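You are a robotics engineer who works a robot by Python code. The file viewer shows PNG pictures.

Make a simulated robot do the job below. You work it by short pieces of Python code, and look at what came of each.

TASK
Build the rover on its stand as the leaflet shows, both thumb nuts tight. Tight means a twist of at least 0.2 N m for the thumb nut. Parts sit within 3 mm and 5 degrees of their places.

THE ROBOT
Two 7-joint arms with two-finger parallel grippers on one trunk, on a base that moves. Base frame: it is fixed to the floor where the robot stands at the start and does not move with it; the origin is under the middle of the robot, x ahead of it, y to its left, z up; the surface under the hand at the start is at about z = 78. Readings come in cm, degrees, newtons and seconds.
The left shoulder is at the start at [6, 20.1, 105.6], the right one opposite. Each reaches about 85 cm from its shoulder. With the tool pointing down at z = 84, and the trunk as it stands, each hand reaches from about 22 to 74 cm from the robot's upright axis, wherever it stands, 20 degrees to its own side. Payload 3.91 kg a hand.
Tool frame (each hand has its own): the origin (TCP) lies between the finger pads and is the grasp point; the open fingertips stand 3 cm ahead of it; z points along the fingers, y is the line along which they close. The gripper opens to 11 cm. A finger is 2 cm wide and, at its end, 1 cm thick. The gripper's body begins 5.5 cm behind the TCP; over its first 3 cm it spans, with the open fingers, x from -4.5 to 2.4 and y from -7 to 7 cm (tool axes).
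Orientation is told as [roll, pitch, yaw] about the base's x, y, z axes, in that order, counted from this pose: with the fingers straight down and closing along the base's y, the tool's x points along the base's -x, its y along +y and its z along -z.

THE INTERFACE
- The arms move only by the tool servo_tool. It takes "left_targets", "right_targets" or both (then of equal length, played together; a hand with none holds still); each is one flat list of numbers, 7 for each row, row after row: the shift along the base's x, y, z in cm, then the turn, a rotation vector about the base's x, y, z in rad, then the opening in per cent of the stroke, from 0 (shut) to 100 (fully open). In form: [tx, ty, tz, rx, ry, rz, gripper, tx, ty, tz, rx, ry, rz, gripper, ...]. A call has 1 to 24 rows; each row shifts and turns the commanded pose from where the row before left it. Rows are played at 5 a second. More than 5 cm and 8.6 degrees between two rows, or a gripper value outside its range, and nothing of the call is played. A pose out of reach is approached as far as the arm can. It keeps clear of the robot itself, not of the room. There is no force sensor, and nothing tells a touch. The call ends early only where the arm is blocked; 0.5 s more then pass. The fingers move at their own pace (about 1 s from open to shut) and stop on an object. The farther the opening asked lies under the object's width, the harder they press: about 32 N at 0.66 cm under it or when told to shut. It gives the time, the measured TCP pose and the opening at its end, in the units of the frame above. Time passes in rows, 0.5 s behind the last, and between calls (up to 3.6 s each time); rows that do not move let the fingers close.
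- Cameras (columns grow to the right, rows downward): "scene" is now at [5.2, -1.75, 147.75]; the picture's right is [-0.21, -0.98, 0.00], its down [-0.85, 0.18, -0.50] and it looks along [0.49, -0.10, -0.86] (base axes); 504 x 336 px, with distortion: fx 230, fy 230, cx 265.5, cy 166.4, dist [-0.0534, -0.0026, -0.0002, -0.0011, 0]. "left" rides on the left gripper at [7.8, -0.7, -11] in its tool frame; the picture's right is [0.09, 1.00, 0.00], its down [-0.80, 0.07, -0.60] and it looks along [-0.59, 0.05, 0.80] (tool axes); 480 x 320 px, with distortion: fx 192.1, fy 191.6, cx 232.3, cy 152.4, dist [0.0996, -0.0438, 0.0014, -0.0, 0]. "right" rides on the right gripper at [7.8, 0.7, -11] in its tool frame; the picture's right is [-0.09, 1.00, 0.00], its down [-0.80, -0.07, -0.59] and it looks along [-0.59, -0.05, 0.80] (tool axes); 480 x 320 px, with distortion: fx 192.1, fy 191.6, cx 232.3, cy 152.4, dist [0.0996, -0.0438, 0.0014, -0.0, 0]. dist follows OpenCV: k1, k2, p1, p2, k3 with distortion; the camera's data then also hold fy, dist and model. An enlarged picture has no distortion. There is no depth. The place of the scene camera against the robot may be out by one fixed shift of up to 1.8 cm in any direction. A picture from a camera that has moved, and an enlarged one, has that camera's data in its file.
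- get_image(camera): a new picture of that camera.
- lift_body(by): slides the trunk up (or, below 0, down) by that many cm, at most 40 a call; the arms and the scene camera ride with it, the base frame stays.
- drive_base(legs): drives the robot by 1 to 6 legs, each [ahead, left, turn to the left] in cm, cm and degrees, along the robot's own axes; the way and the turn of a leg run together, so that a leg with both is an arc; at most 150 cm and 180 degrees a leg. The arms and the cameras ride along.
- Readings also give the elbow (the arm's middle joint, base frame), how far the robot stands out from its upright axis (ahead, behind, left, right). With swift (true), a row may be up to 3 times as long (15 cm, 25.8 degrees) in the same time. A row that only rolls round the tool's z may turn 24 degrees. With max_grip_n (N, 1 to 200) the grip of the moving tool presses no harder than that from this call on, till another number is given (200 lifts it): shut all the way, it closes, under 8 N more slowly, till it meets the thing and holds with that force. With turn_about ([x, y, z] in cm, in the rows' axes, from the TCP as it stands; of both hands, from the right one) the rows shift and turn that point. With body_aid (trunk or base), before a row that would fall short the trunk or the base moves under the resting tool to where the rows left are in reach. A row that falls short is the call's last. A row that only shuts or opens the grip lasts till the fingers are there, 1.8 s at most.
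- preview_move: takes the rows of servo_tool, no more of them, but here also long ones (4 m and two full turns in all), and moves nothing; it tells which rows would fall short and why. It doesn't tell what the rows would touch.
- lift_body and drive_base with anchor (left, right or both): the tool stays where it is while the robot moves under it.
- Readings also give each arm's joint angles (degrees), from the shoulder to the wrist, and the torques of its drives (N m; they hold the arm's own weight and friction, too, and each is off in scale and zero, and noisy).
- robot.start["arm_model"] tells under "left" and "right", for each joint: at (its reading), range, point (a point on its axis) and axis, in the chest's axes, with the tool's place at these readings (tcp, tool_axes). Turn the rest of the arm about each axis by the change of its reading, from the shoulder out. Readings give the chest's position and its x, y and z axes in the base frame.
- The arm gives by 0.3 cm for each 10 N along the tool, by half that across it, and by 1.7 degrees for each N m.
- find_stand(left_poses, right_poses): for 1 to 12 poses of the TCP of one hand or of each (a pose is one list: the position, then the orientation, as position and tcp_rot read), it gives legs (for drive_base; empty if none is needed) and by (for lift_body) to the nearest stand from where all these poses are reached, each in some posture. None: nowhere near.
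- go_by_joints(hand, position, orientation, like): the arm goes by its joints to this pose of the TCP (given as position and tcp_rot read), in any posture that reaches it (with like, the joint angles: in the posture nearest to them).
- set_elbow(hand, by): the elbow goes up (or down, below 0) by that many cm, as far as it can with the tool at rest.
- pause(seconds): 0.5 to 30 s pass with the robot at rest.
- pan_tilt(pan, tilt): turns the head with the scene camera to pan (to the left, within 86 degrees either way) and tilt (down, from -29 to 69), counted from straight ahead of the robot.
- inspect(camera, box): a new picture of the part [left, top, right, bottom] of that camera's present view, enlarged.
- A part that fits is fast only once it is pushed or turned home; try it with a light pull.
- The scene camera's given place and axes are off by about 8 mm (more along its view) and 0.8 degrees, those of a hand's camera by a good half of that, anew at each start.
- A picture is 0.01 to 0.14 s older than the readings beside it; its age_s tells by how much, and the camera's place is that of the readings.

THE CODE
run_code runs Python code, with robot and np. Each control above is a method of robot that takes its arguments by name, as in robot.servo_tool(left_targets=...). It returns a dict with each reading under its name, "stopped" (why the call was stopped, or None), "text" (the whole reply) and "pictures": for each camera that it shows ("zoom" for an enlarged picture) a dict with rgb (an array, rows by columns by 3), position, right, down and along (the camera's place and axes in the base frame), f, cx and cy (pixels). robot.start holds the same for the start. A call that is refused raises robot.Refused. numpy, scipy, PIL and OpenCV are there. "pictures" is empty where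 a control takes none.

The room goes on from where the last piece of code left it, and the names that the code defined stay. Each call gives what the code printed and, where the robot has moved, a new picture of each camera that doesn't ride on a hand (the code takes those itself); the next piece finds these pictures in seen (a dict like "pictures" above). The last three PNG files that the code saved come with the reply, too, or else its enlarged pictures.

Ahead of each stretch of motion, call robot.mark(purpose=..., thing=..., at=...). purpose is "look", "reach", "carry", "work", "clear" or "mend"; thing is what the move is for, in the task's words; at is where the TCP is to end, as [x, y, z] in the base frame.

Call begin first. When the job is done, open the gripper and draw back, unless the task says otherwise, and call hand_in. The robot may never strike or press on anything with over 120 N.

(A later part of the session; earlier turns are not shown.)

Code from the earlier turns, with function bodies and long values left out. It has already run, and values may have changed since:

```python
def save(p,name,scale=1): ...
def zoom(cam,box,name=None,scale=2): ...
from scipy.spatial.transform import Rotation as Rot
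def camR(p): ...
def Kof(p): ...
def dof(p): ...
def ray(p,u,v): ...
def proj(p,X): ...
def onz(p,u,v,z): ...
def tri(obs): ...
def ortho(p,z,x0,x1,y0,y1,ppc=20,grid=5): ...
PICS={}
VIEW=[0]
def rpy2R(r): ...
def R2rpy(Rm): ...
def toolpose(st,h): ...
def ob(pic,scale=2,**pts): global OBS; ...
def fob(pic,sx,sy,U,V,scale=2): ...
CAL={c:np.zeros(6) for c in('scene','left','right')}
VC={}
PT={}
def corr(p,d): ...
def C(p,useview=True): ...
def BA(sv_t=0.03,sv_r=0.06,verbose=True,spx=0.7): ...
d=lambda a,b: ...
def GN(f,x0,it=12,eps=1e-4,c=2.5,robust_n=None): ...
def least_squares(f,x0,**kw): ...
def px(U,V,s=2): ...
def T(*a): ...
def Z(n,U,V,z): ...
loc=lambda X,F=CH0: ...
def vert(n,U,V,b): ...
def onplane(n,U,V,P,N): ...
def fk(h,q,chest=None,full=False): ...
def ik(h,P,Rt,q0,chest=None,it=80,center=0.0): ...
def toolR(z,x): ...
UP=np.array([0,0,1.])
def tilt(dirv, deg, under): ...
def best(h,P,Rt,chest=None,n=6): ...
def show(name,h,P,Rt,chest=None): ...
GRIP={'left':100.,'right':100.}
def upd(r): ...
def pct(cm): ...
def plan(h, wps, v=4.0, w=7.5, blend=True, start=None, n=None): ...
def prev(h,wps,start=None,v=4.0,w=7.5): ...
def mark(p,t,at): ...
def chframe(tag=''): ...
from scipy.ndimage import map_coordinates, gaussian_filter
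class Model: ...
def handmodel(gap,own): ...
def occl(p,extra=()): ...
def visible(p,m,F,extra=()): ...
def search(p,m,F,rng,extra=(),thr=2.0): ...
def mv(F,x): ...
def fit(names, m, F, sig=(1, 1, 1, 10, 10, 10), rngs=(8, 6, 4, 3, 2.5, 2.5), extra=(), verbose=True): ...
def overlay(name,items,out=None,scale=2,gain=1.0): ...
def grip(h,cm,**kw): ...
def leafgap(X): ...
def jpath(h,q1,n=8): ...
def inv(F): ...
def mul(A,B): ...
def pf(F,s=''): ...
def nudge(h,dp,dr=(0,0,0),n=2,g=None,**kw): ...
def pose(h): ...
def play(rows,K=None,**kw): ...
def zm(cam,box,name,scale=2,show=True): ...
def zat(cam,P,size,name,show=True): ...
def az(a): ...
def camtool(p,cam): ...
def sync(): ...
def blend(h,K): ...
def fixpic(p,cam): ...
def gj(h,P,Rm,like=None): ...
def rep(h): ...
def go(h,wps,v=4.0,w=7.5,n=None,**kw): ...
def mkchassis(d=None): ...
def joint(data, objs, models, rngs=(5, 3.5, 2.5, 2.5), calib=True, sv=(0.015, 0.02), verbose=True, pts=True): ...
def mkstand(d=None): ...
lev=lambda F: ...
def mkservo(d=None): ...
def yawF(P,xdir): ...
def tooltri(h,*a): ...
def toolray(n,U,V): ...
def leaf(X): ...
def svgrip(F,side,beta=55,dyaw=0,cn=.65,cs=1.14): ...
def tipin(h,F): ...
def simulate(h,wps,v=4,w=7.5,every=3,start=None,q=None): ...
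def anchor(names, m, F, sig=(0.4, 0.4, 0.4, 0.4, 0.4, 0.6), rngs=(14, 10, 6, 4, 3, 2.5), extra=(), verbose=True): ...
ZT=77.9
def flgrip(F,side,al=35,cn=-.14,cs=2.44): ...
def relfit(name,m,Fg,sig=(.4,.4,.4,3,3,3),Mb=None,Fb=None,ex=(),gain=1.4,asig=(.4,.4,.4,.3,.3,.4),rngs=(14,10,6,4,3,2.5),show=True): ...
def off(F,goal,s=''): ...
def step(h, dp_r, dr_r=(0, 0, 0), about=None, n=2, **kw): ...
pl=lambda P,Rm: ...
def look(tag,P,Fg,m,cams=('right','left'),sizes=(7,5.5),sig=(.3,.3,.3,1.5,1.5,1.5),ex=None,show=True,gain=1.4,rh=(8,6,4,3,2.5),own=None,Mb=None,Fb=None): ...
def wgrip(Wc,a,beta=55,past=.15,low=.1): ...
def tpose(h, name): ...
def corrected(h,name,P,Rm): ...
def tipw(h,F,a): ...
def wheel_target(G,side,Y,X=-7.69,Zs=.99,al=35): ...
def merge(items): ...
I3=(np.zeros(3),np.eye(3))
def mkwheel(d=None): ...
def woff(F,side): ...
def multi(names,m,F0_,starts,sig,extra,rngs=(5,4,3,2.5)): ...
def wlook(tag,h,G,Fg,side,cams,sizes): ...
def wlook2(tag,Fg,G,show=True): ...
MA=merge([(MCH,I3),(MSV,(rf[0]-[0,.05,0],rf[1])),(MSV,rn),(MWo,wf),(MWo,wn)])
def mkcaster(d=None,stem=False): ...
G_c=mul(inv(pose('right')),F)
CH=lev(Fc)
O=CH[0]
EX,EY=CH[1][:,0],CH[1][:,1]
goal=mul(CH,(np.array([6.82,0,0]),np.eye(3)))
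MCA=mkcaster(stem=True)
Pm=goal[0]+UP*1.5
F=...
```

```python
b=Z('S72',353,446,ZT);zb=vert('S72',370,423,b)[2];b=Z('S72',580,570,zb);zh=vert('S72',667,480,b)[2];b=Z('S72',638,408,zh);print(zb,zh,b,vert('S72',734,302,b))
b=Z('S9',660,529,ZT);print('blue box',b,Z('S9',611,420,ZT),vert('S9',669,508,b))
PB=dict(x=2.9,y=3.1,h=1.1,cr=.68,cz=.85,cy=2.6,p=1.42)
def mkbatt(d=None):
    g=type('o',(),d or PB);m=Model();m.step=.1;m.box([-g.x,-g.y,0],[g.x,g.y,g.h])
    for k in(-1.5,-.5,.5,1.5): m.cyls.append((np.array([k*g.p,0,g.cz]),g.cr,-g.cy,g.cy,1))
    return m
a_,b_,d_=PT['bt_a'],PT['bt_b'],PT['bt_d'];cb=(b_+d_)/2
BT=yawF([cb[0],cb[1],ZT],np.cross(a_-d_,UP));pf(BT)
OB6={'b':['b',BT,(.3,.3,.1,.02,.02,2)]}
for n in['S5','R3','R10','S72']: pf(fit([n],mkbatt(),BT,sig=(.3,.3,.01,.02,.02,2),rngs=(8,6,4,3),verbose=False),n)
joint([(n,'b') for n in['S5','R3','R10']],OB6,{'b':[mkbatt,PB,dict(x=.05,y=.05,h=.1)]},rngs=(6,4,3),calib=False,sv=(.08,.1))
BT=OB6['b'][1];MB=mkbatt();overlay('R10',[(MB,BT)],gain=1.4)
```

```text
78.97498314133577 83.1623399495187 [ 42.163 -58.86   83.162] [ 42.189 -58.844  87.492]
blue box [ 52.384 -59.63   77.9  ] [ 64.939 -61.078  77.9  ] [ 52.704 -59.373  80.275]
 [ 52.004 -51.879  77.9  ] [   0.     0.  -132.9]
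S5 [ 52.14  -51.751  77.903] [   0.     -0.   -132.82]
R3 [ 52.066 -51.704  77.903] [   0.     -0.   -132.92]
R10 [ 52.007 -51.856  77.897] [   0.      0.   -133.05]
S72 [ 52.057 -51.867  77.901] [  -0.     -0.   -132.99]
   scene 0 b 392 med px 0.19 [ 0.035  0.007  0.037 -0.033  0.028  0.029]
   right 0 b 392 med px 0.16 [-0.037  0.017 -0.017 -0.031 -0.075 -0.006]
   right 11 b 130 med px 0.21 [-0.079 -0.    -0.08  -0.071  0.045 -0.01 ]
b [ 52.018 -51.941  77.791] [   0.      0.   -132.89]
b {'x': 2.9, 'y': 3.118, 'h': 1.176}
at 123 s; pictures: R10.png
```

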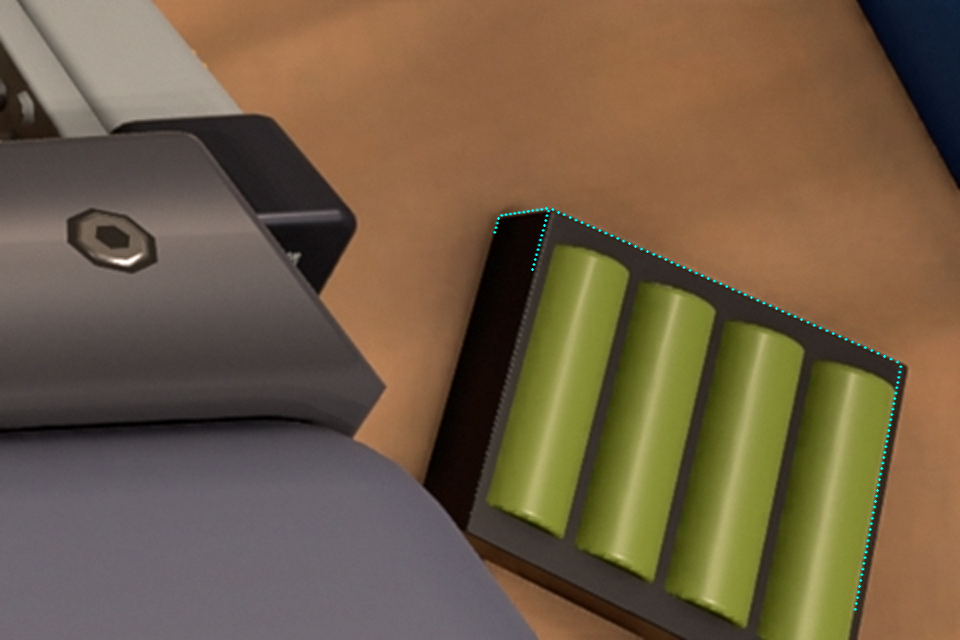

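```python
Rb=toolR(-UP,BT[1][:,0]);Pg=np.array([BT[0][0],BT[0][1],80.95]);p0,Rr=pose('right')
wps=[(p0+[0,0,4],None,3.5),(p0+[3,-7,7],rpy2R([0,0,88]),5),(Pg+[-2,6,8],rpy2R([0,0,55]),7.6),(Pg+[0,0,2.6],Rb,7.6)]
prev('right',wps+[(Pg,Rb)])
mark('reach','battery',Pg)
go('right',wps,v=4)
zat('right',BT[0]+UP,7,'R73',show=False)
F=fit(['R73'],MB,BT,sig=(.4,.4,.15,.05,.05,2),rngs=(20,14,10,6,4,3));pf(F);overlay('R73',[(MB,F)]);pf(mul(inv(pose('right')),F),'in tool')
zat('scene',O+6.8*EX,6,'S73')
```

```text
every row is in reach
right t 126.4 [ 52.06 -52.1   83.21] [-0.02  0.13 46.99] gap 8.16 q [24.1, 42.5, -12.8, 59.5, -8.9, 67.9, -77.3] tq [-5.84, -12.35, 0.79, -5.68, -0.06, 0.11, -0.1] chest [0.26, -0.03, 95.54]
   err [-0.045  0.161  0.338] [ 0.111 -0.075  0.122]
fit ['R73'] n 324 med px 0.41 moved [-0.281 -0.187  0.195 -0.001 -0.01   0.077] sd [0.008 0.004 0.015 0.049 0.048 0.093]
 [ 52.073 -51.608  77.986] [   0.     -0.01 -132.81]
in tool [-0.379  0.332  5.226] [179.98  -0.12  -0.2 ]
at 126 s; pictures: scene, R73.png, S73.png
```

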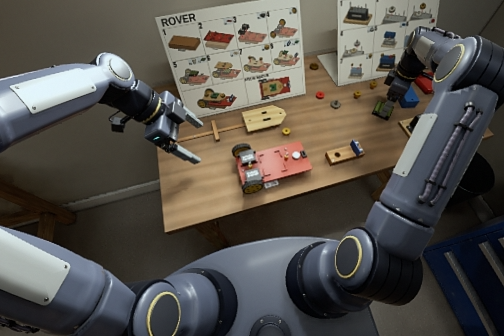

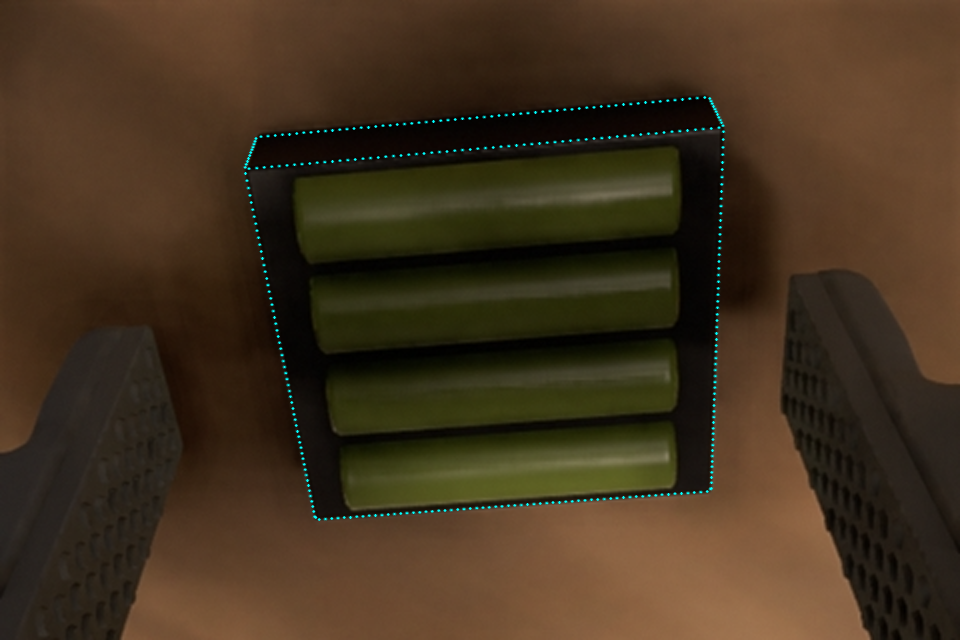

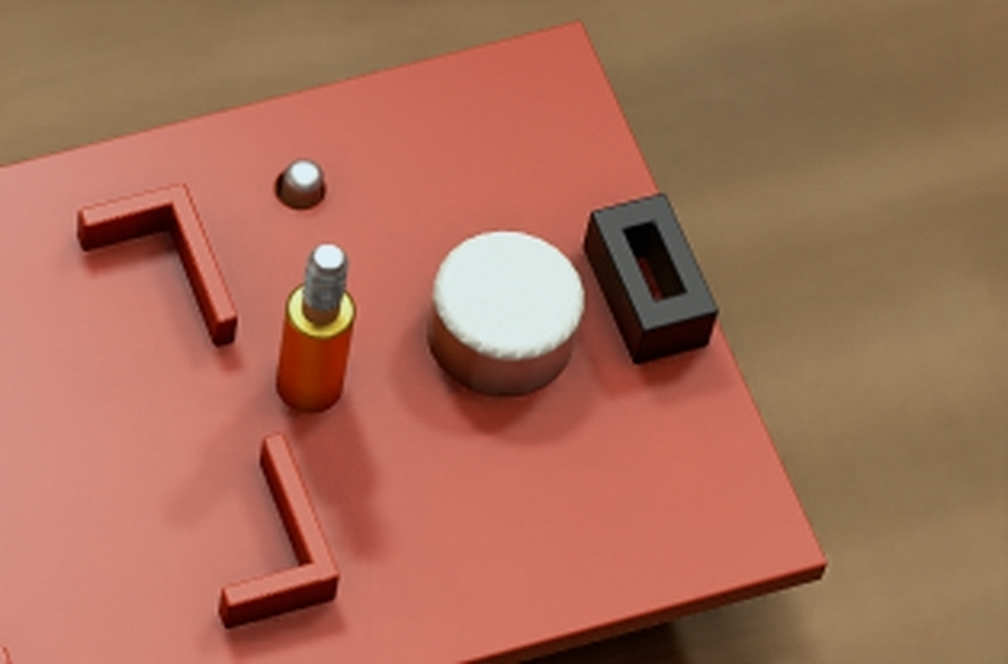

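```python
BT=lev(F);Rb=toolR(-UP,BT[1][:,0]);Pg=np.array([BT[0][0],BT[0][1],81.02])
go('right',[(Pg+[0,0,1.2],Rb),(Pg,Rb)],v=1.3)
zat('right',BT[0]+UP,6.5,'R74',show=False)
F=fit(['R74'],MB,BT,sig=(.4,.4,.15,.05,.05,2),rngs=(20,14,10,6,4,3));pf(mul(inv(pose('right')),F),'in tool')
G_=mul(inv(pose('right')),F)
if abs(G_[0][0])<.3 and abs(G_[0][1])<.35 and G_[0][2]<3.3:
    grip('right',0)
    zat('right',BT[0]+UP,6.5,'R75',show=False)
    F=fit(['R75'],MB,F,sig=(.4,.4,.15,.3,.3,2),rngs=(20,14,10,6,4,3));G_b=mul(inv(pose('right')),F);pf(G_b,'in tool');overlay('R75',[(MB,F)])
```

```text
right t 127.4 [ 52.16 -51.58  81.21] [ 0.08  0.36 47.12] gap 7.55 q [24.2, 43.8, -12.8, 61.0, -9.0, 65.2, -76.6] tq [-5.82, -12.78, 1.06, -5.59, 0.0, -0.05, -0.07] chest [0.27, -0.03, 95.54]
   err [-0.085 -0.031 -0.19 ] [ 0.207 -0.303  0.068]
fit ['R74'] n 324 med px 0.42 moved [ 0.028 -0.054 -0.079 -0.003 -0.019  0.124] sd [0.007 0.004 0.013 0.049 0.048 0.089]
in tool [0.088 0.091 3.304] [-179.92   -0.34   -0.19]
at 127 s; pictures: scene, 542_zoom.png
```

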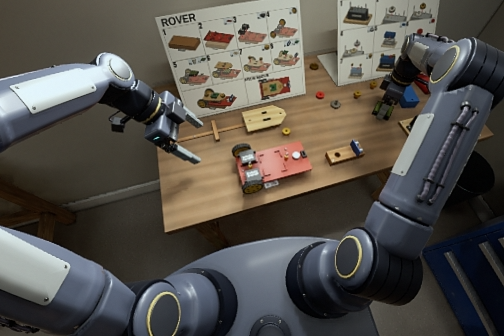

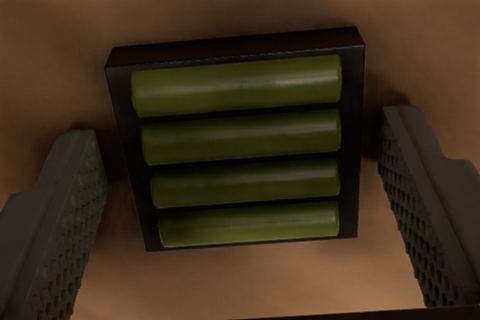

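```python
play({'right':np.array([np.r_[-UP*.25,0,0,0,GRIP['right']],np.r_[np.zeros(6),GRIP['right']],np.r_[np.zeros(6),0]])});rep('right')
zat('right',BT[0]+UP,6.5,'R75',show=False)
F=fit(['R75'],MB,F,sig=(.4,.4,.15,.3,.3,2),rngs=(20,14,10,6,4,3));G_b=mul(inv(pose('right')),F);pf(G_b,'in tool');overlay('R75',[(MB,F)])
MA=merge([(MA,I3),(mkcaster(),(np.array([6.82,0,.12]),np.eye(3)))])
zat('scene',O+UP,13,'S75',show=False)
Fc=fit(['S75'],MA,CH,sig=(.3,.3,.01,.03,.03,1),rngs=(5,4,3,2.5));pf(mul(inv(CH),Fc))
```

```text
right t 129.0 [ 52.02 -51.59  81.1 ] [ 0.04 -0.02 47.07] gap 6.15 q [24.3, 43.7, -12.7, 61.7, -9.0, 64.3, -76.7] tq [-6.34, -12.55, 0.93, -5.68, 0.0, 0.0, -0.02] chest [0.26, -0.02, 95.54]
fit ['R75'] n 302 med px 0.51 moved [ 0.067  0.02   0.1   -0.164 -0.908 -0.131] sd [0.009 0.005 0.015 0.219 0.148 0.103]
in tool [ 0.069 -0.019  3.095] [179.88   0.95  -0.11]
fit ['S75'] n 2469 med px 0.36 moved [-0.003 -0.059 -0.001  0.032  0.023 -0.221] sd [0.003 0.006 0.009 0.028 0.027 0.027]
 [-0.003 -0.059 -0.001] [ 0.03  0.02 -0.22]
at 129 s; pictures: scene, R75.png
```

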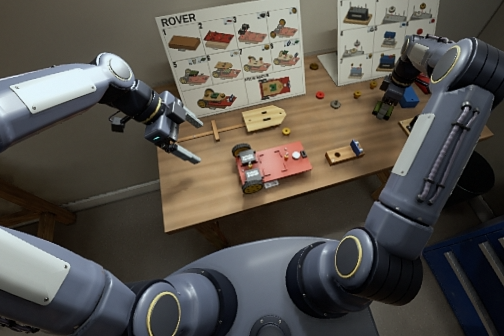

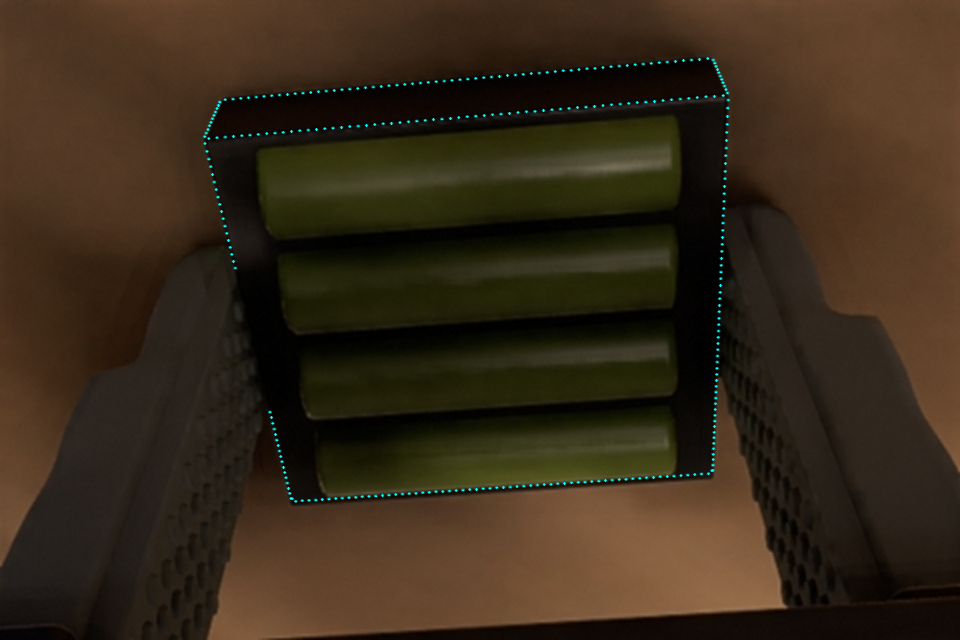

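```python
CH=lev(Fc);O=CH[0];EX,EY=CH[1][:,0],CH[1][:,1]
F=fit(['R75'],MB,lev(F),sig=(.4,.4,.15,.02,.02,2),rngs=(6,4,3));G_b=mul(inv(pose('right')),F);pf(G_b,'in tool')
goal=mul(CH,(np.array([-.28,0,0]),np.eye(3)));Tg=mul(goal,inv(G_b));p0,Rr=pose('right')
wps=[(p0+[0,0,3],None),(p0+[-2.5,6,7.5],rpy2R([0,0,55])),(Tg[0]+[1.5,-6,6],rpy2R([0,0,92])),(Tg[0]+[0,-.3,4.8],Tg[1]),(Tg[0]+[0,0,1.8],Tg[1])]
mark('carry','battery',Tg[0])
go('right',wps,v=3.2)
Pm=goal[0]+UP*1.2
F=look('76',Pm,mul(pose('right'),G_b),MB,cams=('right','left','scene'),sizes=(8,6.5,7),ex=[],Mb=MA,own='right',sig=(.3,.3,.2,.5,.5,.5),gain=1.3);dp,dr=off(F,goal)
```

```text
fit ['R75'] n 302 med px 0.57 moved [-0.018  0.003  0.05  -0.001 -0.002 -0.022] sd [0.007 0.004 0.013 0.02  0.02  0.089]
in tool [ 0.051 -0.022  3.045] [-179.96    0.02   -0.09]
right t 133.2 [37.75 -9.02 85.45] [-0.05  0.14 95.19] gap 6.15 q [-21.6, 26.2, 2.9, 114.9, -25.8, 50.6, -52.5] tq [-3.87, -7.13, 2.63, -4.7, -0.04, 0.03, -0.11] chest [0.11, 0.11, 95.62]
   err [-0.102 -0.312  0.122] [0.153 0.109 0.107]
   right view corr [ 0.059  0.236  0.307  1.261  0.056 -0.061]
   left view corr [-0.071 -0.372  0.525 -0.262  0.351  0.283]
   scene view corr [-0.039 -0.015  0.088 -0.03   0.041  0.002]
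fit ['R76', 'L76', 'S76'] n 493 med px 0.61 moved [ 0.068 -0.011  0.039 -1.532 -1.081  0.407] sd [0.006 0.004 0.007 0.163 0.147 0.078]
 off [-0.28   0.057  1.431] rot [-1.56 -2.5   0.36]
at 133 s; pictures: scene, R76.png, L76.png, S76.png
```

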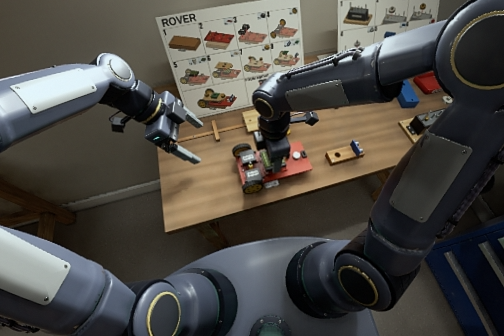

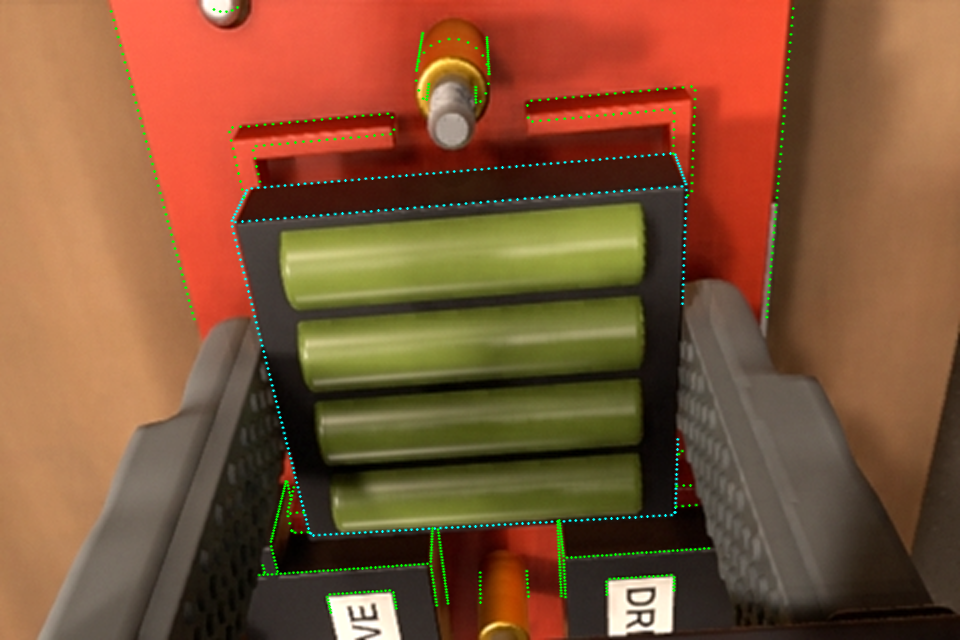

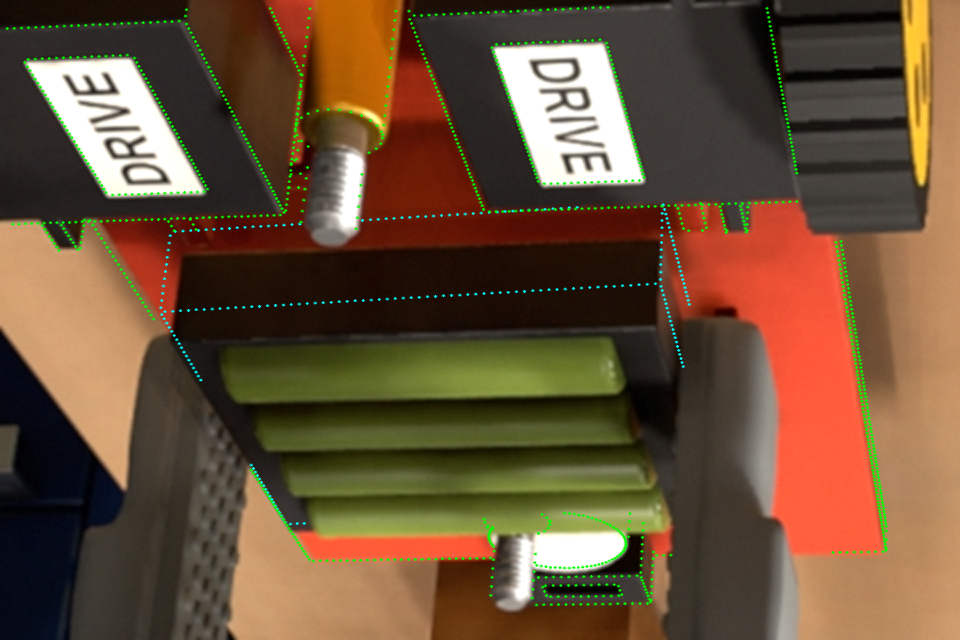

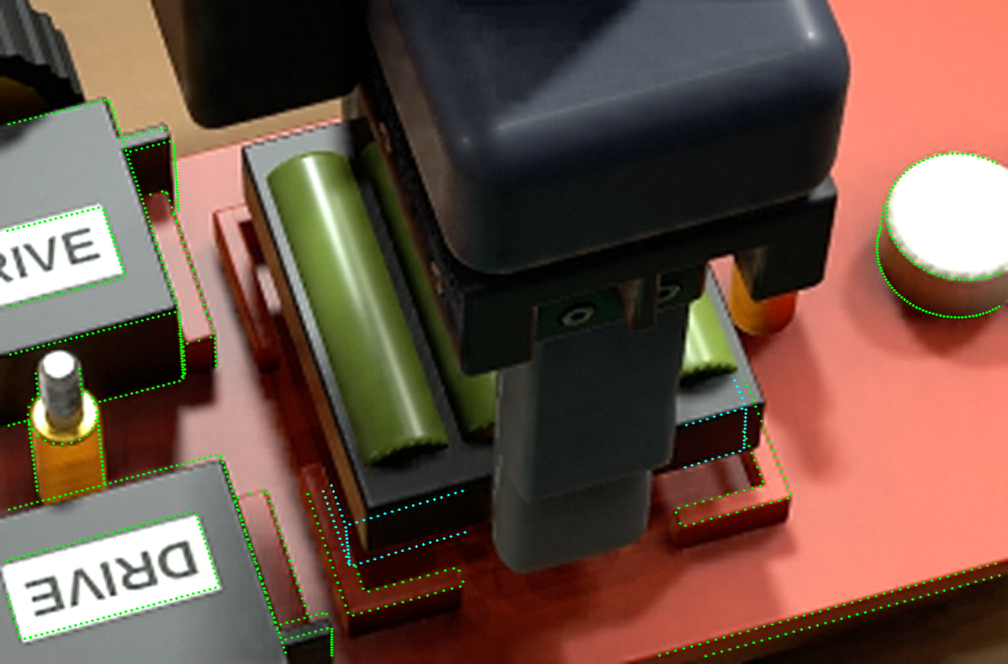

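```python
def handmodel(gap,own):
    m=Model();g=gap/2
    for sg in(1,-1):
        m.box([-1.03,sg*(g+.03),-0.2],[1.03,sg*(g+1.15),2.98],None);m.box([-1.1,sg*(g+.03),-5.8],[1.1,sg*(g+1.7),0.2],None)
    m.box([-2.45,-5.8,-7.6],[2.45,5.8,-5.7],None);m.box([-2.45,-6.4,-10.8],[2.45,6.4,-7.5],None);m.box([-4.7,-1.9,-9.5],[-2.4,1.9,-5.9],None);m.cyl([0,0,0],4.0,-17,-10.5,sil=False,ends=());m.cyl([0,0,0],5.5,-26,-17,sil=False,ends=())
    if not own: m.box([6,-2.2,-14.5],[10.3,2.2,-10],None)
    return m
def gradimgs(p):
    if 'gx' not in p:
        sm=gaussian_filter(np.sqrt(p['rgb'].astype(np.float32)+8)*16,(1.1,1.1,0));p['gy'],p['gx']=np.gradient(sm,axis=(0,1))
    return p['gx'],p['gy']
def coarse(names,m,F,extra=(),span=(.4,.4,.4),stepc=.05,frame=None,prior=.35):
    # best shift of the object (world axes of 'frame') by edge strength along its projected edges
    fr=CH[1] if frame is None else frame;gs=[np.arange(-s,s+1e-6,stepc) if s>0 else np.zeros(1) for s in span]
    D=np.stack(np.meshgrid(*gs,indexing='ij'),-1).reshape(-1,3);sc=np.zeros(len(D));Nn=0
    for n in names:
        p=PICS[n];P,Tn=visible(p,m,F,extra)
        if len(P)==0: continue
        k=max(1,len(P)//350);P,Tn=P[::k],Tn[::k];q=C(p);W=F[0]+P@F[1].T;uv=proj(q,W);t=proj(q,W+.02*Tn@F[1].T)-uv;t/=np.linalg.norm(t,axis=1)[:,None]+1e-9;nn=np.stack([-t[:,1],t[:,0]],1)
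        J=np.stack([(proj(q,W+.1*fr[:,i])-uv)/.1 for i in range(3)],-1);gx,gy=gradimgs(p);H,Wd=gx.shape[:2]
        U=uv[None]+np.einsum('nij,dj->dni',J,D);iu=np.clip(U[...,0].round().astype(int),0,Wd-1);iv=np.clip(U[...,1].round().astype(int),0,H-1)
        g=np.linalg.norm(gx[iv,iu]*nn[None,:,0:1]+gy[iv,iu]*nn[None,:,1:2],axis=2);sc+=np.sqrt(np.minimum(g,12)).sum(1);Nn+=len(P)
    sc=sc/max(Nn,1)*(1-.04*(D**2).sum(1)/prior**2);b=D[sc.argmax()]
    return F[0]+fr@b,F[1]
def anchor2(names,m,F,extra=(),span=(.4,.4,.4),sig=(.2,.2,.2,.12,.12,.25),stepc=.05):
    p=PICS[names[0]];VC.pop((p['cam'],p['view']),None)
    if p['cam']=='scene': span=(.25,.25,0);sig=(.2,.2,.03,.03,.03,.25)
    G=coarse(names,m,F,extra,span,stepc);G=fit(names,m,G,sig=sig,rngs=(4,3,2.5,2.5),extra=extra,verbose=False);q=C(p)
    Fc=mul(mul(F,inv(G)),(q['position'],camR(q)));rel=mul(inv((np.array(p['position'],float),camR(p))),Fc)
    VC[p['cam'],p['view']]=np.r_[rel[0],np.degrees(Rot.from_matrix(rel[1]).as_rotvec())]-CAL[p['cam']]
def look(tag,P,Fg,m,cams=('right','left'),sizes=(7,5.5),sig=(.2,.2,.2,.4,.4,.6),ex=(),show=True,gain=1.3,own=None,Mb=None,Fb=None,span=(.2,.2,.2),Ps=None):
    names=[];ex=list(ex);Mb=Mb or MA;Fb=Fb or CH
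    for i,(c,s) in enumerate(zip(cams,sizes)):
        n=c[0].upper()+tag;VC.pop((c,VIEW[0]),None);zat(c,P if Ps is None else Ps[i],s,n,show=False);names.append(n);q0=C(n)
        anchor2([n],Mb,Fb,extra=[(m,Fg)]+ex);print('  ',c,'view corr',VC[c,VIEW[0]])
        if c==own: q1=C(n);Fg=mul(mul((q1['position'],camR(q1)),inv((q0['position'],camR(q0)))),Fg)
    Fg=coarse(names,m,Fg,[(Mb,Fb)]+ex,span,.04)
    F=fit(names,m,Fg,sig=sig,rngs=(4,3,2.5,2.5),extra=[(Mb,Fb)]+ex)
    if show:
        for n in names: overlay(n,[(m,F),(Mb,Fb)]+ex,gain=gain)
    return F
F=look('76',Pm,mul(pose('right'),G_b),MB,cams=('right','left','scene'),sizes=(8,6.5,7),own='right');dp,dr=off(F,goal)
```

```text
right view corr [ 0.02  -0.175 -0.028  0.166  0.221 -0.055]
   left view corr [-0.049 -0.369  0.52  -0.251  0.32   0.225]
   scene view corr [ 0.    -0.003  0.068 -0.026  0.    -0.055]
fit ['R76', 'L76', 'S76'] n 736 med px 0.46 moved [ 0.016 -0.013  0.008 -0.301 -0.193  0.043] sd [0.004 0.004 0.005 0.103 0.111 0.061]
 off [-0.044  0.023  1.661] rot [-0.37 -0.51  0.11]
at 133 s; pictures: R76.png, L76.png, S76.png
```

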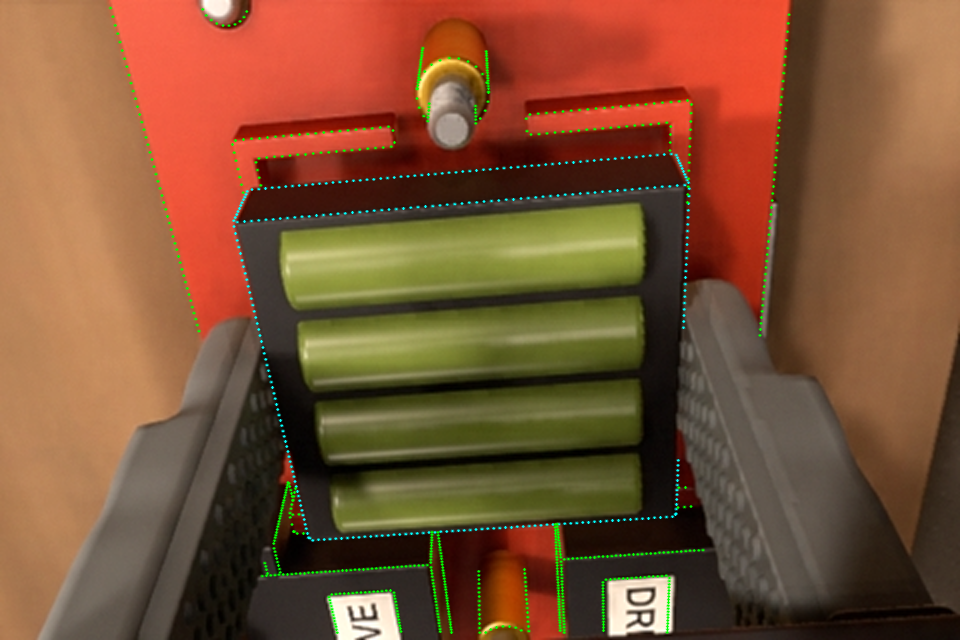

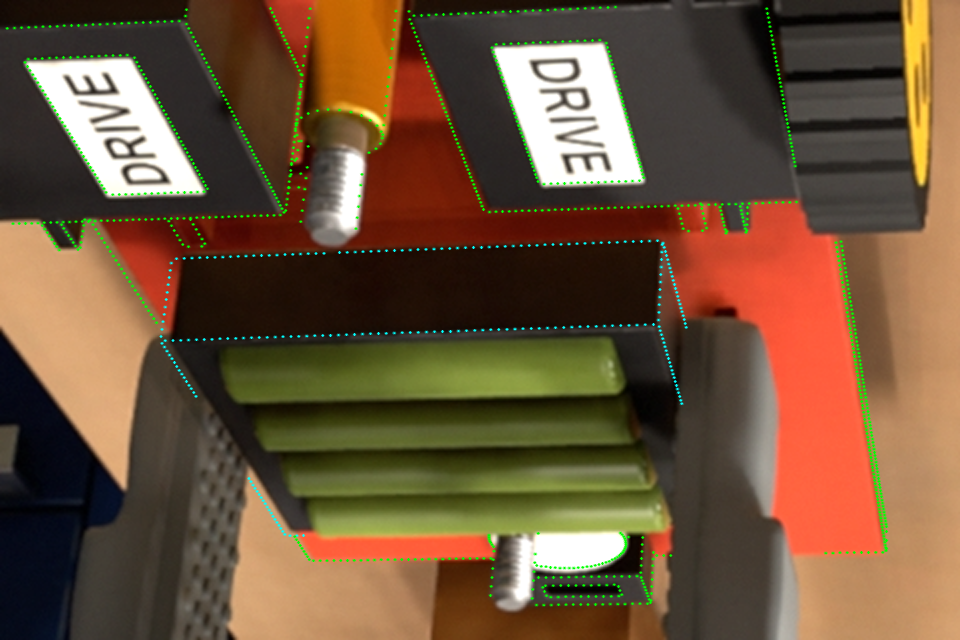

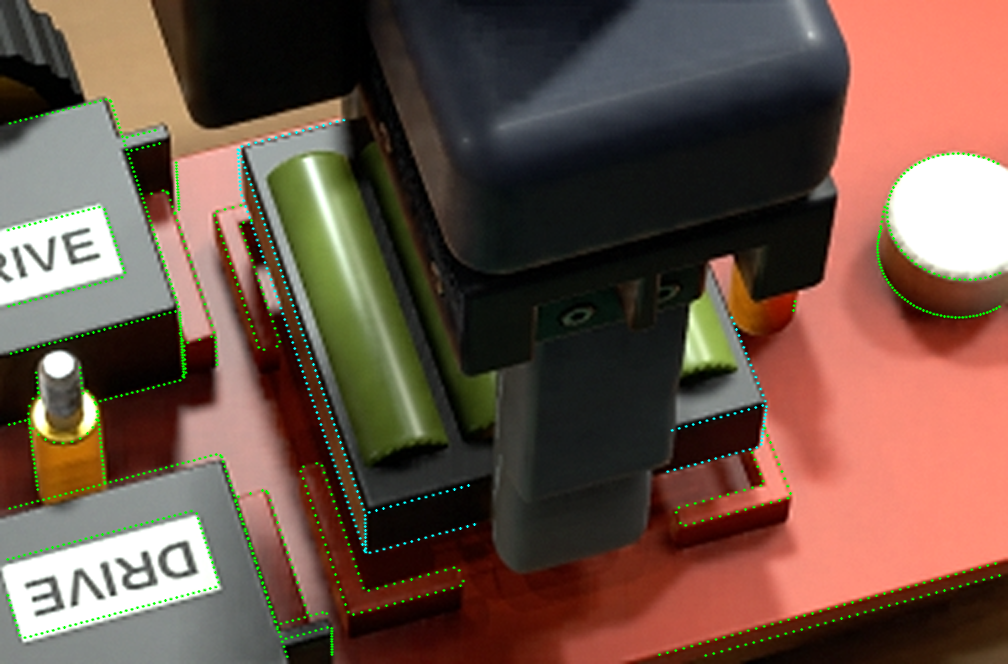

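```python
D=step('right',[-dp[0],-dp[1],.88-dp[2]],n=3)
F=look('77',Pm,mul(pose('right'),G_b),MB,cams=('right','scene'),sizes=(8,7),own='right');dp,dr=off(F,goal)
```

```text
right t 134.1 [37.62 -9.29 84.65] [ 0.01  0.14 95.19] gap 6.15 q [-21.3, 26.7, 2.5, 115.8, -26.4, 49.0, -52.2] tq [-4.65, -6.87, 2.52, -4.51, -0.05, 0.0, 0.01] chest [0.1, 0.11, 95.62]
   asked [ 0.044 -0.023 -0.781] moved [ 0.258 -0.157 -0.801] [-0.066 -0.002 -0.003]
   right view corr [ 0.062 -0.118 -0.     0.136  0.118 -0.068]
   scene view corr [-0.091 -0.019  0.075 -0.03   0.085  0.057]
fit ['R77', 'S77'] n 521 med px 0.5 moved [ 0.003 -0.005  0.015 -0.307 -0.336 -0.119] sd [0.004 0.006 0.008 0.18  0.137 0.072]
 off [ 0.169 -0.135  0.923] rot [-0.35 -0.63 -0.11]
at 134 s; pictures: scene, R77.png, S77.png
```

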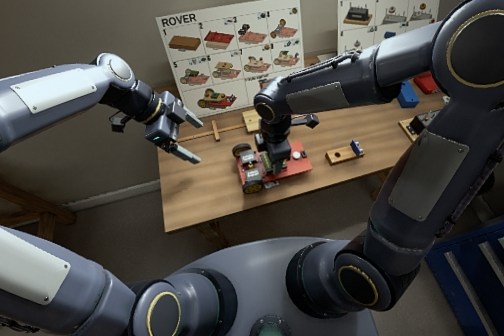

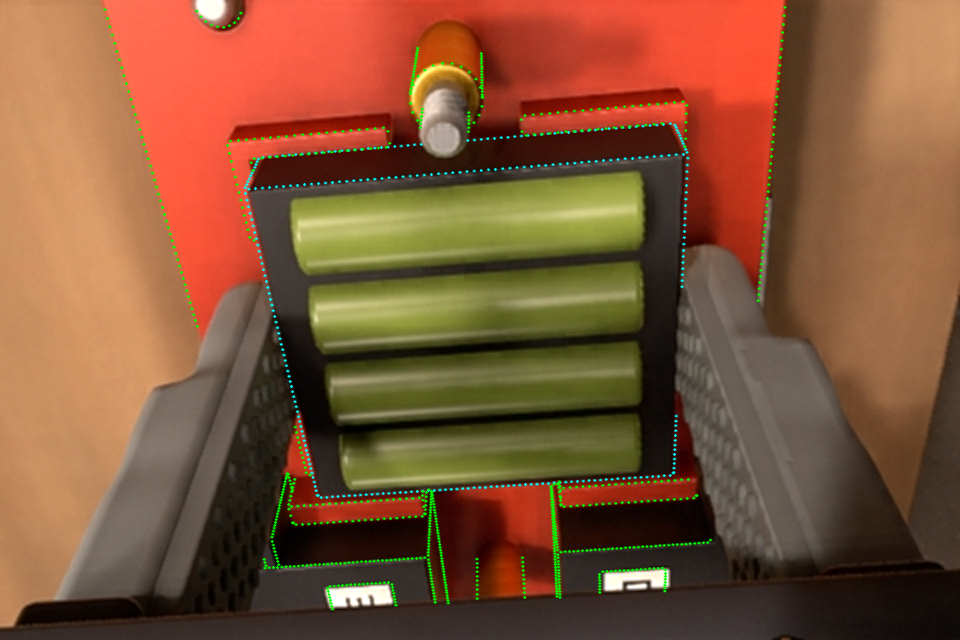

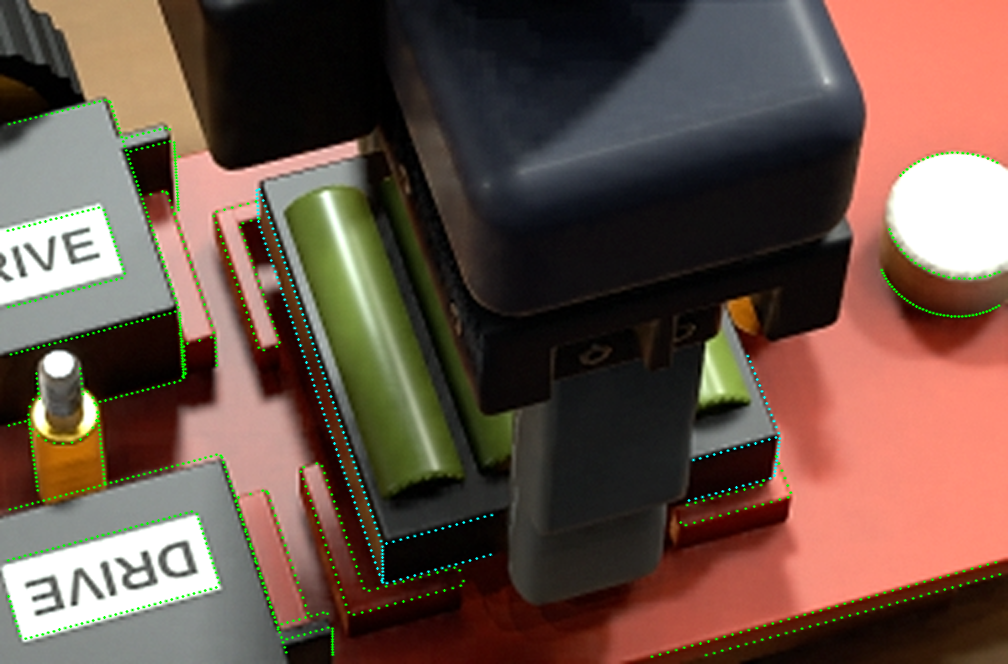

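```python
import inspect as _ins
print(pose('right'), pose('left'))
print(F, dp, dr, goal, Pm)
```

```text
(array([37.622, -9.288, 84.65 ]), array([[ 0.09 , -0.996, -0.   ],
       [-0.996, -0.09 , -0.003],
       [ 0.003,  0.   , -1.   ]])) (array([41.756, 10.225, 93.006]), array([[ 0.103,  0.993, -0.057],
       [ 0.875, -0.118, -0.469],
       [-0.472, -0.001, -0.881]]))
(array([37.557, -9.558, 81.651]), array([[ 0.092,  0.996,  0.005],
       [-0.996,  0.092,  0.012],
       [ 0.011, -0.006,  1.   ]])) [ 0.169 -0.135  0.923] [-0.346 -0.63  -0.105] (array([37.675, -9.377, 80.729]), array([[ 0.094,  0.996,  0.   ],
       [-0.996,  0.094,  0.   ],
       [ 0.   ,  0.   ,  1.   ]])) [37.675 -9.377 81.929]
at 134 s; pictures: none, as the robot has not moved
```

```python
mark('carry','battery',[37.7,-9.1,83.7])
step('right',[-0.16,0.135,-0.08],(0.3,0.5,0),about=F[0])
F=look('b3',Pm,mul(pose('right'),G_b),MB,cams=('right','scene'),sizes=(8,7),own='right');dp,dr=off(F,goal)
```

```text
right t 134.9 [37.66 -9.   84.55] [-0.   -0.31 95.1 ] gap 6.15 q [-21.3, 27.0, 2.7, 115.7, -26.1, 48.6, -52.2] tq [-4.61, -7.12, 2.83, -4.62, -0.01, 0.05, -0.02] chest [0.11, 0.12, 95.62]
   asked [-0.134  0.119 -0.077] moved [-0.283  0.065 -0.097] [ 0.019  0.459 -0.091]
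   right view corr [ 0.058 -0.128  0.006  0.124  0.168 -0.186]
   scene view corr [ 0.006  0.001  0.046 -0.022  0.002 -0.053]
fit ['Rb3', 'Sb3'] n 529 med px 0.49 moved [-0.018 -0.002 -0.035 -0.503 -0.158 -0.145] sd [0.004 0.005 0.008 0.181 0.139 0.072]
 off [-0.158 -0.072  0.766] rot [-0.49  0.02 -0.1 ]
at 135 s; pictures: scene, Rb3.png, Sb3.png
```

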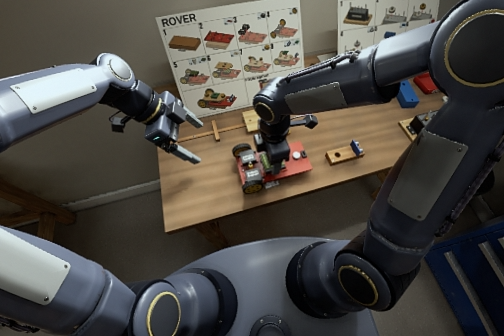

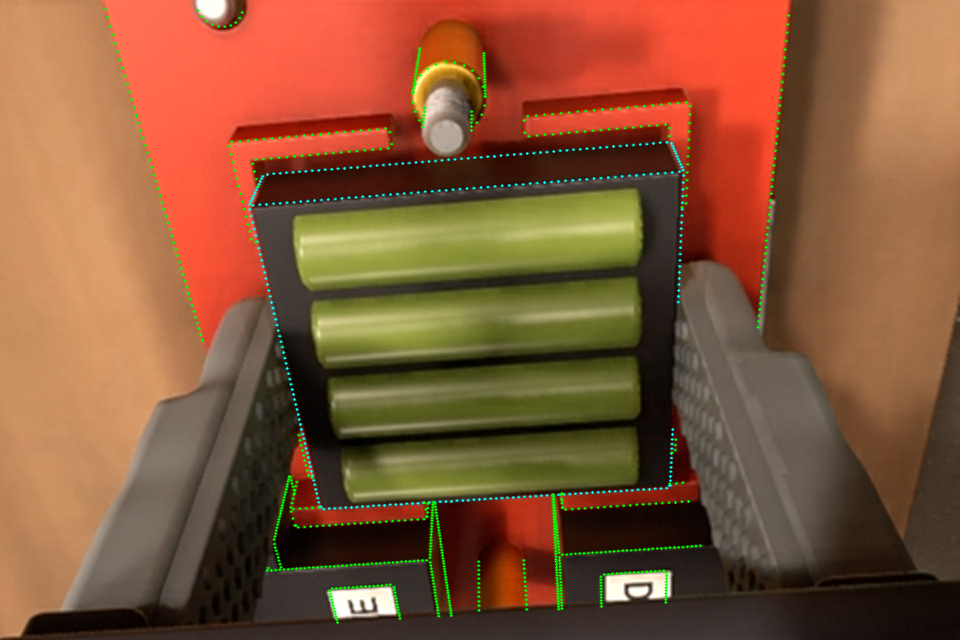

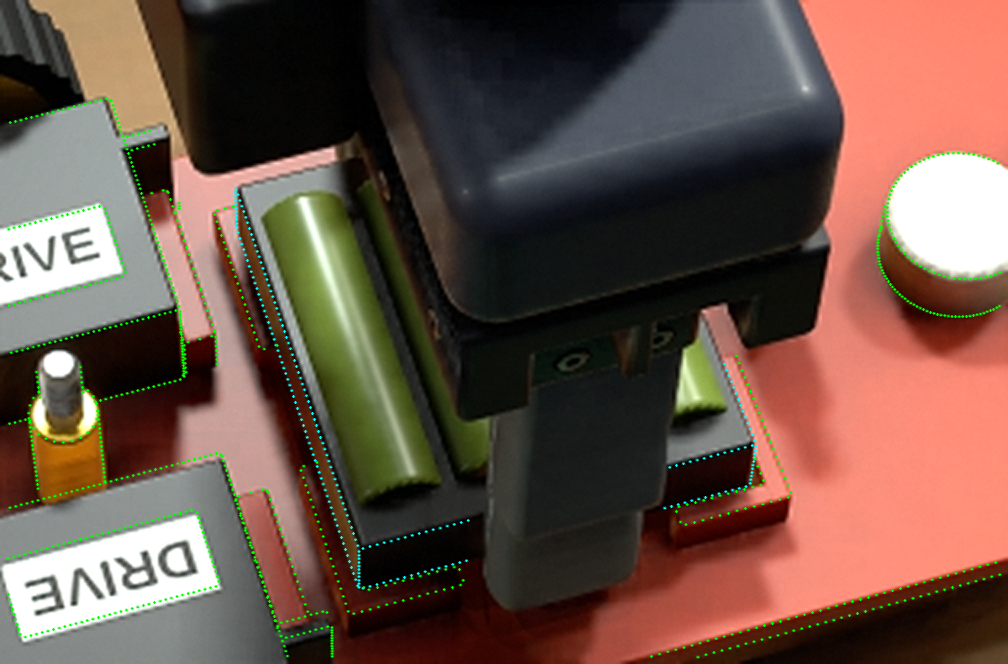

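```python
step('right',[0.11,0.06,0.0])
F=look('b4',Pm,mul(pose('right'),G_b),MB,cams=('right','scene'),sizes=(8,7),own='right',show=False);dp,dr=off(F,goal)
```

```text
right t 135.5 [37.88 -9.2  84.59] [-0.03 -0.31 95.27] gap 6.15 q [-21.0, 27.0, 2.7, 115.5, -26.1, 48.7, -52.5] tq [-4.03, -7.18, 2.76, -4.67, 0.02, 0.12, -0.08] chest [0.11, 0.11, 95.62]
   asked [0.11 0.06 0.  ] moved [0.22  0.201 0.04 ] [ 0.023 -0.002  0.172]
   right view corr [ 0.16  -0.088  0.07   0.072  0.083 -0.089]
   scene view corr [-0.119 -0.019  0.079 -0.032  0.098  0.094]
fit ['Rb4', 'Sb4'] n 537 med px 0.49 moved [-0.018 -0.004 -0.027 -0.436 -0.173 -0.231] sd [0.004 0.005 0.007 0.165 0.137 0.071]
 off [-0.03   0.054  0.793] rot [-0.39  0.05 -0.14]
at 136 s; pictures: scene, 583_zoom.png, 585_zoom.png
```

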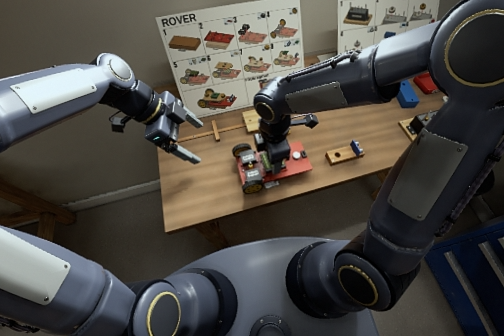

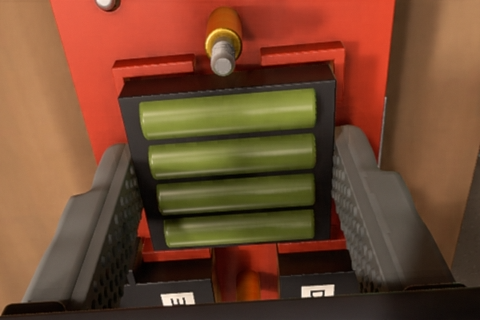

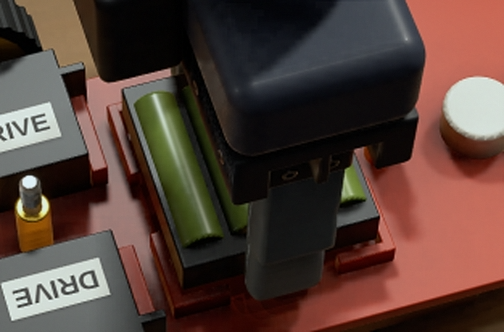

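```python
step('right',[0.0,-0.02,-0.6],n=3)
F=look('b5',Pm,mul(pose('right'),G_b),MB,cams=('right','scene'),sizes=(8,7),own='right');dp,dr=off(F,goal)
```

```text
right t 136.4 [37.84 -9.07 84.07] [-0.01 -0.32 95.1 ] gap 6.15 q [-20.9, 27.7, 2.4, 115.9, -26.5, 47.6, -52.2] tq [-4.71, -7.06, 2.5, -4.27, -0.04, -0.03, -0.01] chest [0.11, 0.11, 95.62]
   asked [ 0.   -0.02 -0.6 ] moved [-0.135 -0.027 -0.519] [-0.013  0.009 -0.17 ]
   right view corr [ 0.14  -0.208 -0.058  0.066  0.128 -0.159]
   scene view corr [-0.058 -0.006  0.053 -0.03   0.053  0.025]
fit ['Rb5', 'Sb5'] n 451 med px 0.56 moved [-0.025  0.003 -0.022 -0.446 -0.094 -0.041] sd [0.004 0.006 0.008 0.188 0.144 0.082]
 off [0.    0.027 0.311] rot [-0.4   0.14 -0.04]
at 136 s; pictures: scene, Rb5.png, Sb5.png
```

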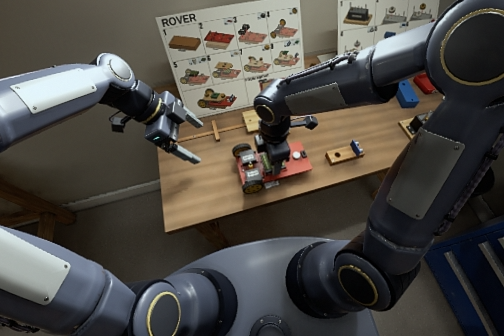

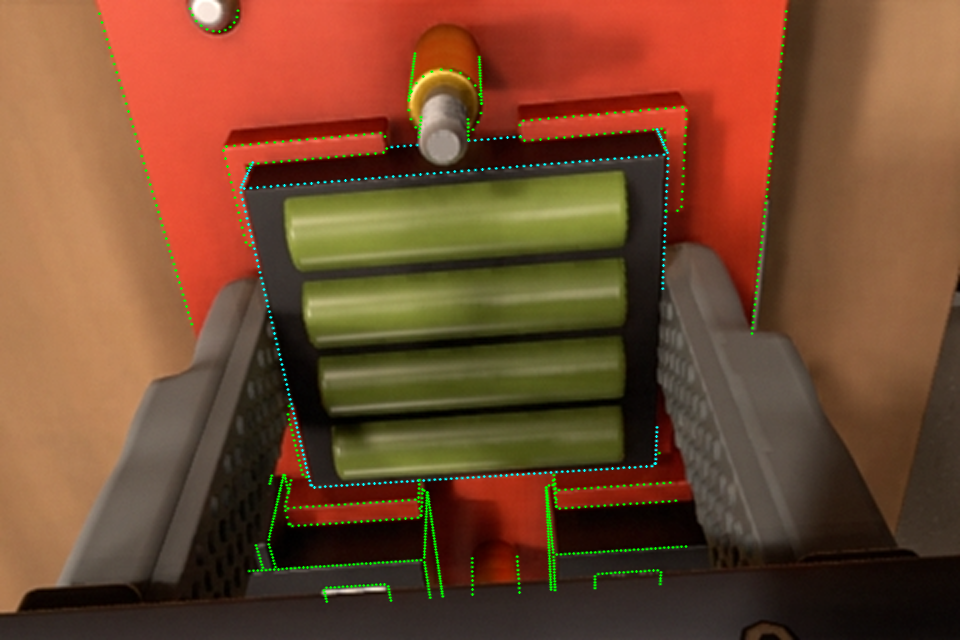

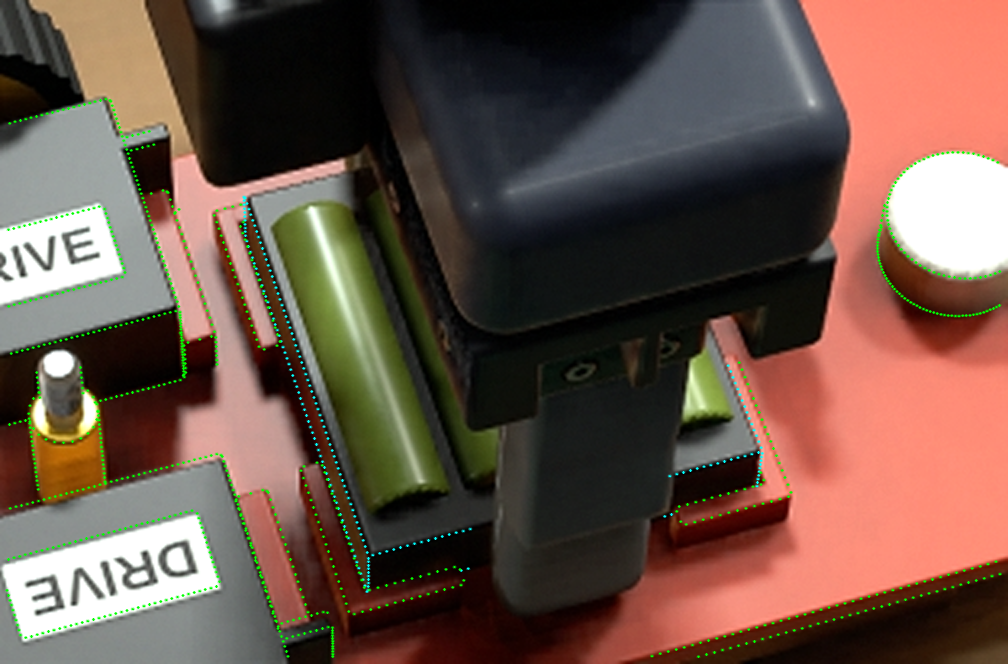

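```python
step('right',[0.0,0,-0.7],n=3)
F=look('b6',Pm,mul(pose('right'),G_b),MB,cams=('right','scene'),sizes=(8,7),own='right');dp,dr=off(F,goal)
```

```text
!! deviation right [-0.071 -0.051  0.636]
right t 137.2 [37.78 -9.2  83.8 ] [-0.24 -0.1  95.27] gap 6.15 q [-21.0, 27.8, 2.2, 116.1, -27.0, 47.2, -51.9] tq [-3.79, -3.68, 1.76, -1.66, 0.23, -0.2, 0.03] chest [0.07, 0.11, 95.65]
   asked [ 0.   0.  -0.7] moved [ 0.123 -0.078 -0.278] [ 0.226 -0.227  0.166]
   right view corr [ 0.062 -0.084 -0.068  0.04   0.094 -0.111]
   scene view corr [-0.117 -0.015  0.085 -0.032  0.086  0.082]
fit ['Rb6', 'Sb6'] n 431 med px 0.54 moved [-0.02   0.004 -0.021 -0.542 -0.127 -0.202] sd [0.005 0.006 0.009 0.196 0.149 0.087]
 off [0.048 0.058 0.12 ] rot [-0.27 -0.09 -0.09]
at 137 s; pictures: scene, Rb6.png, Sb6.png
```

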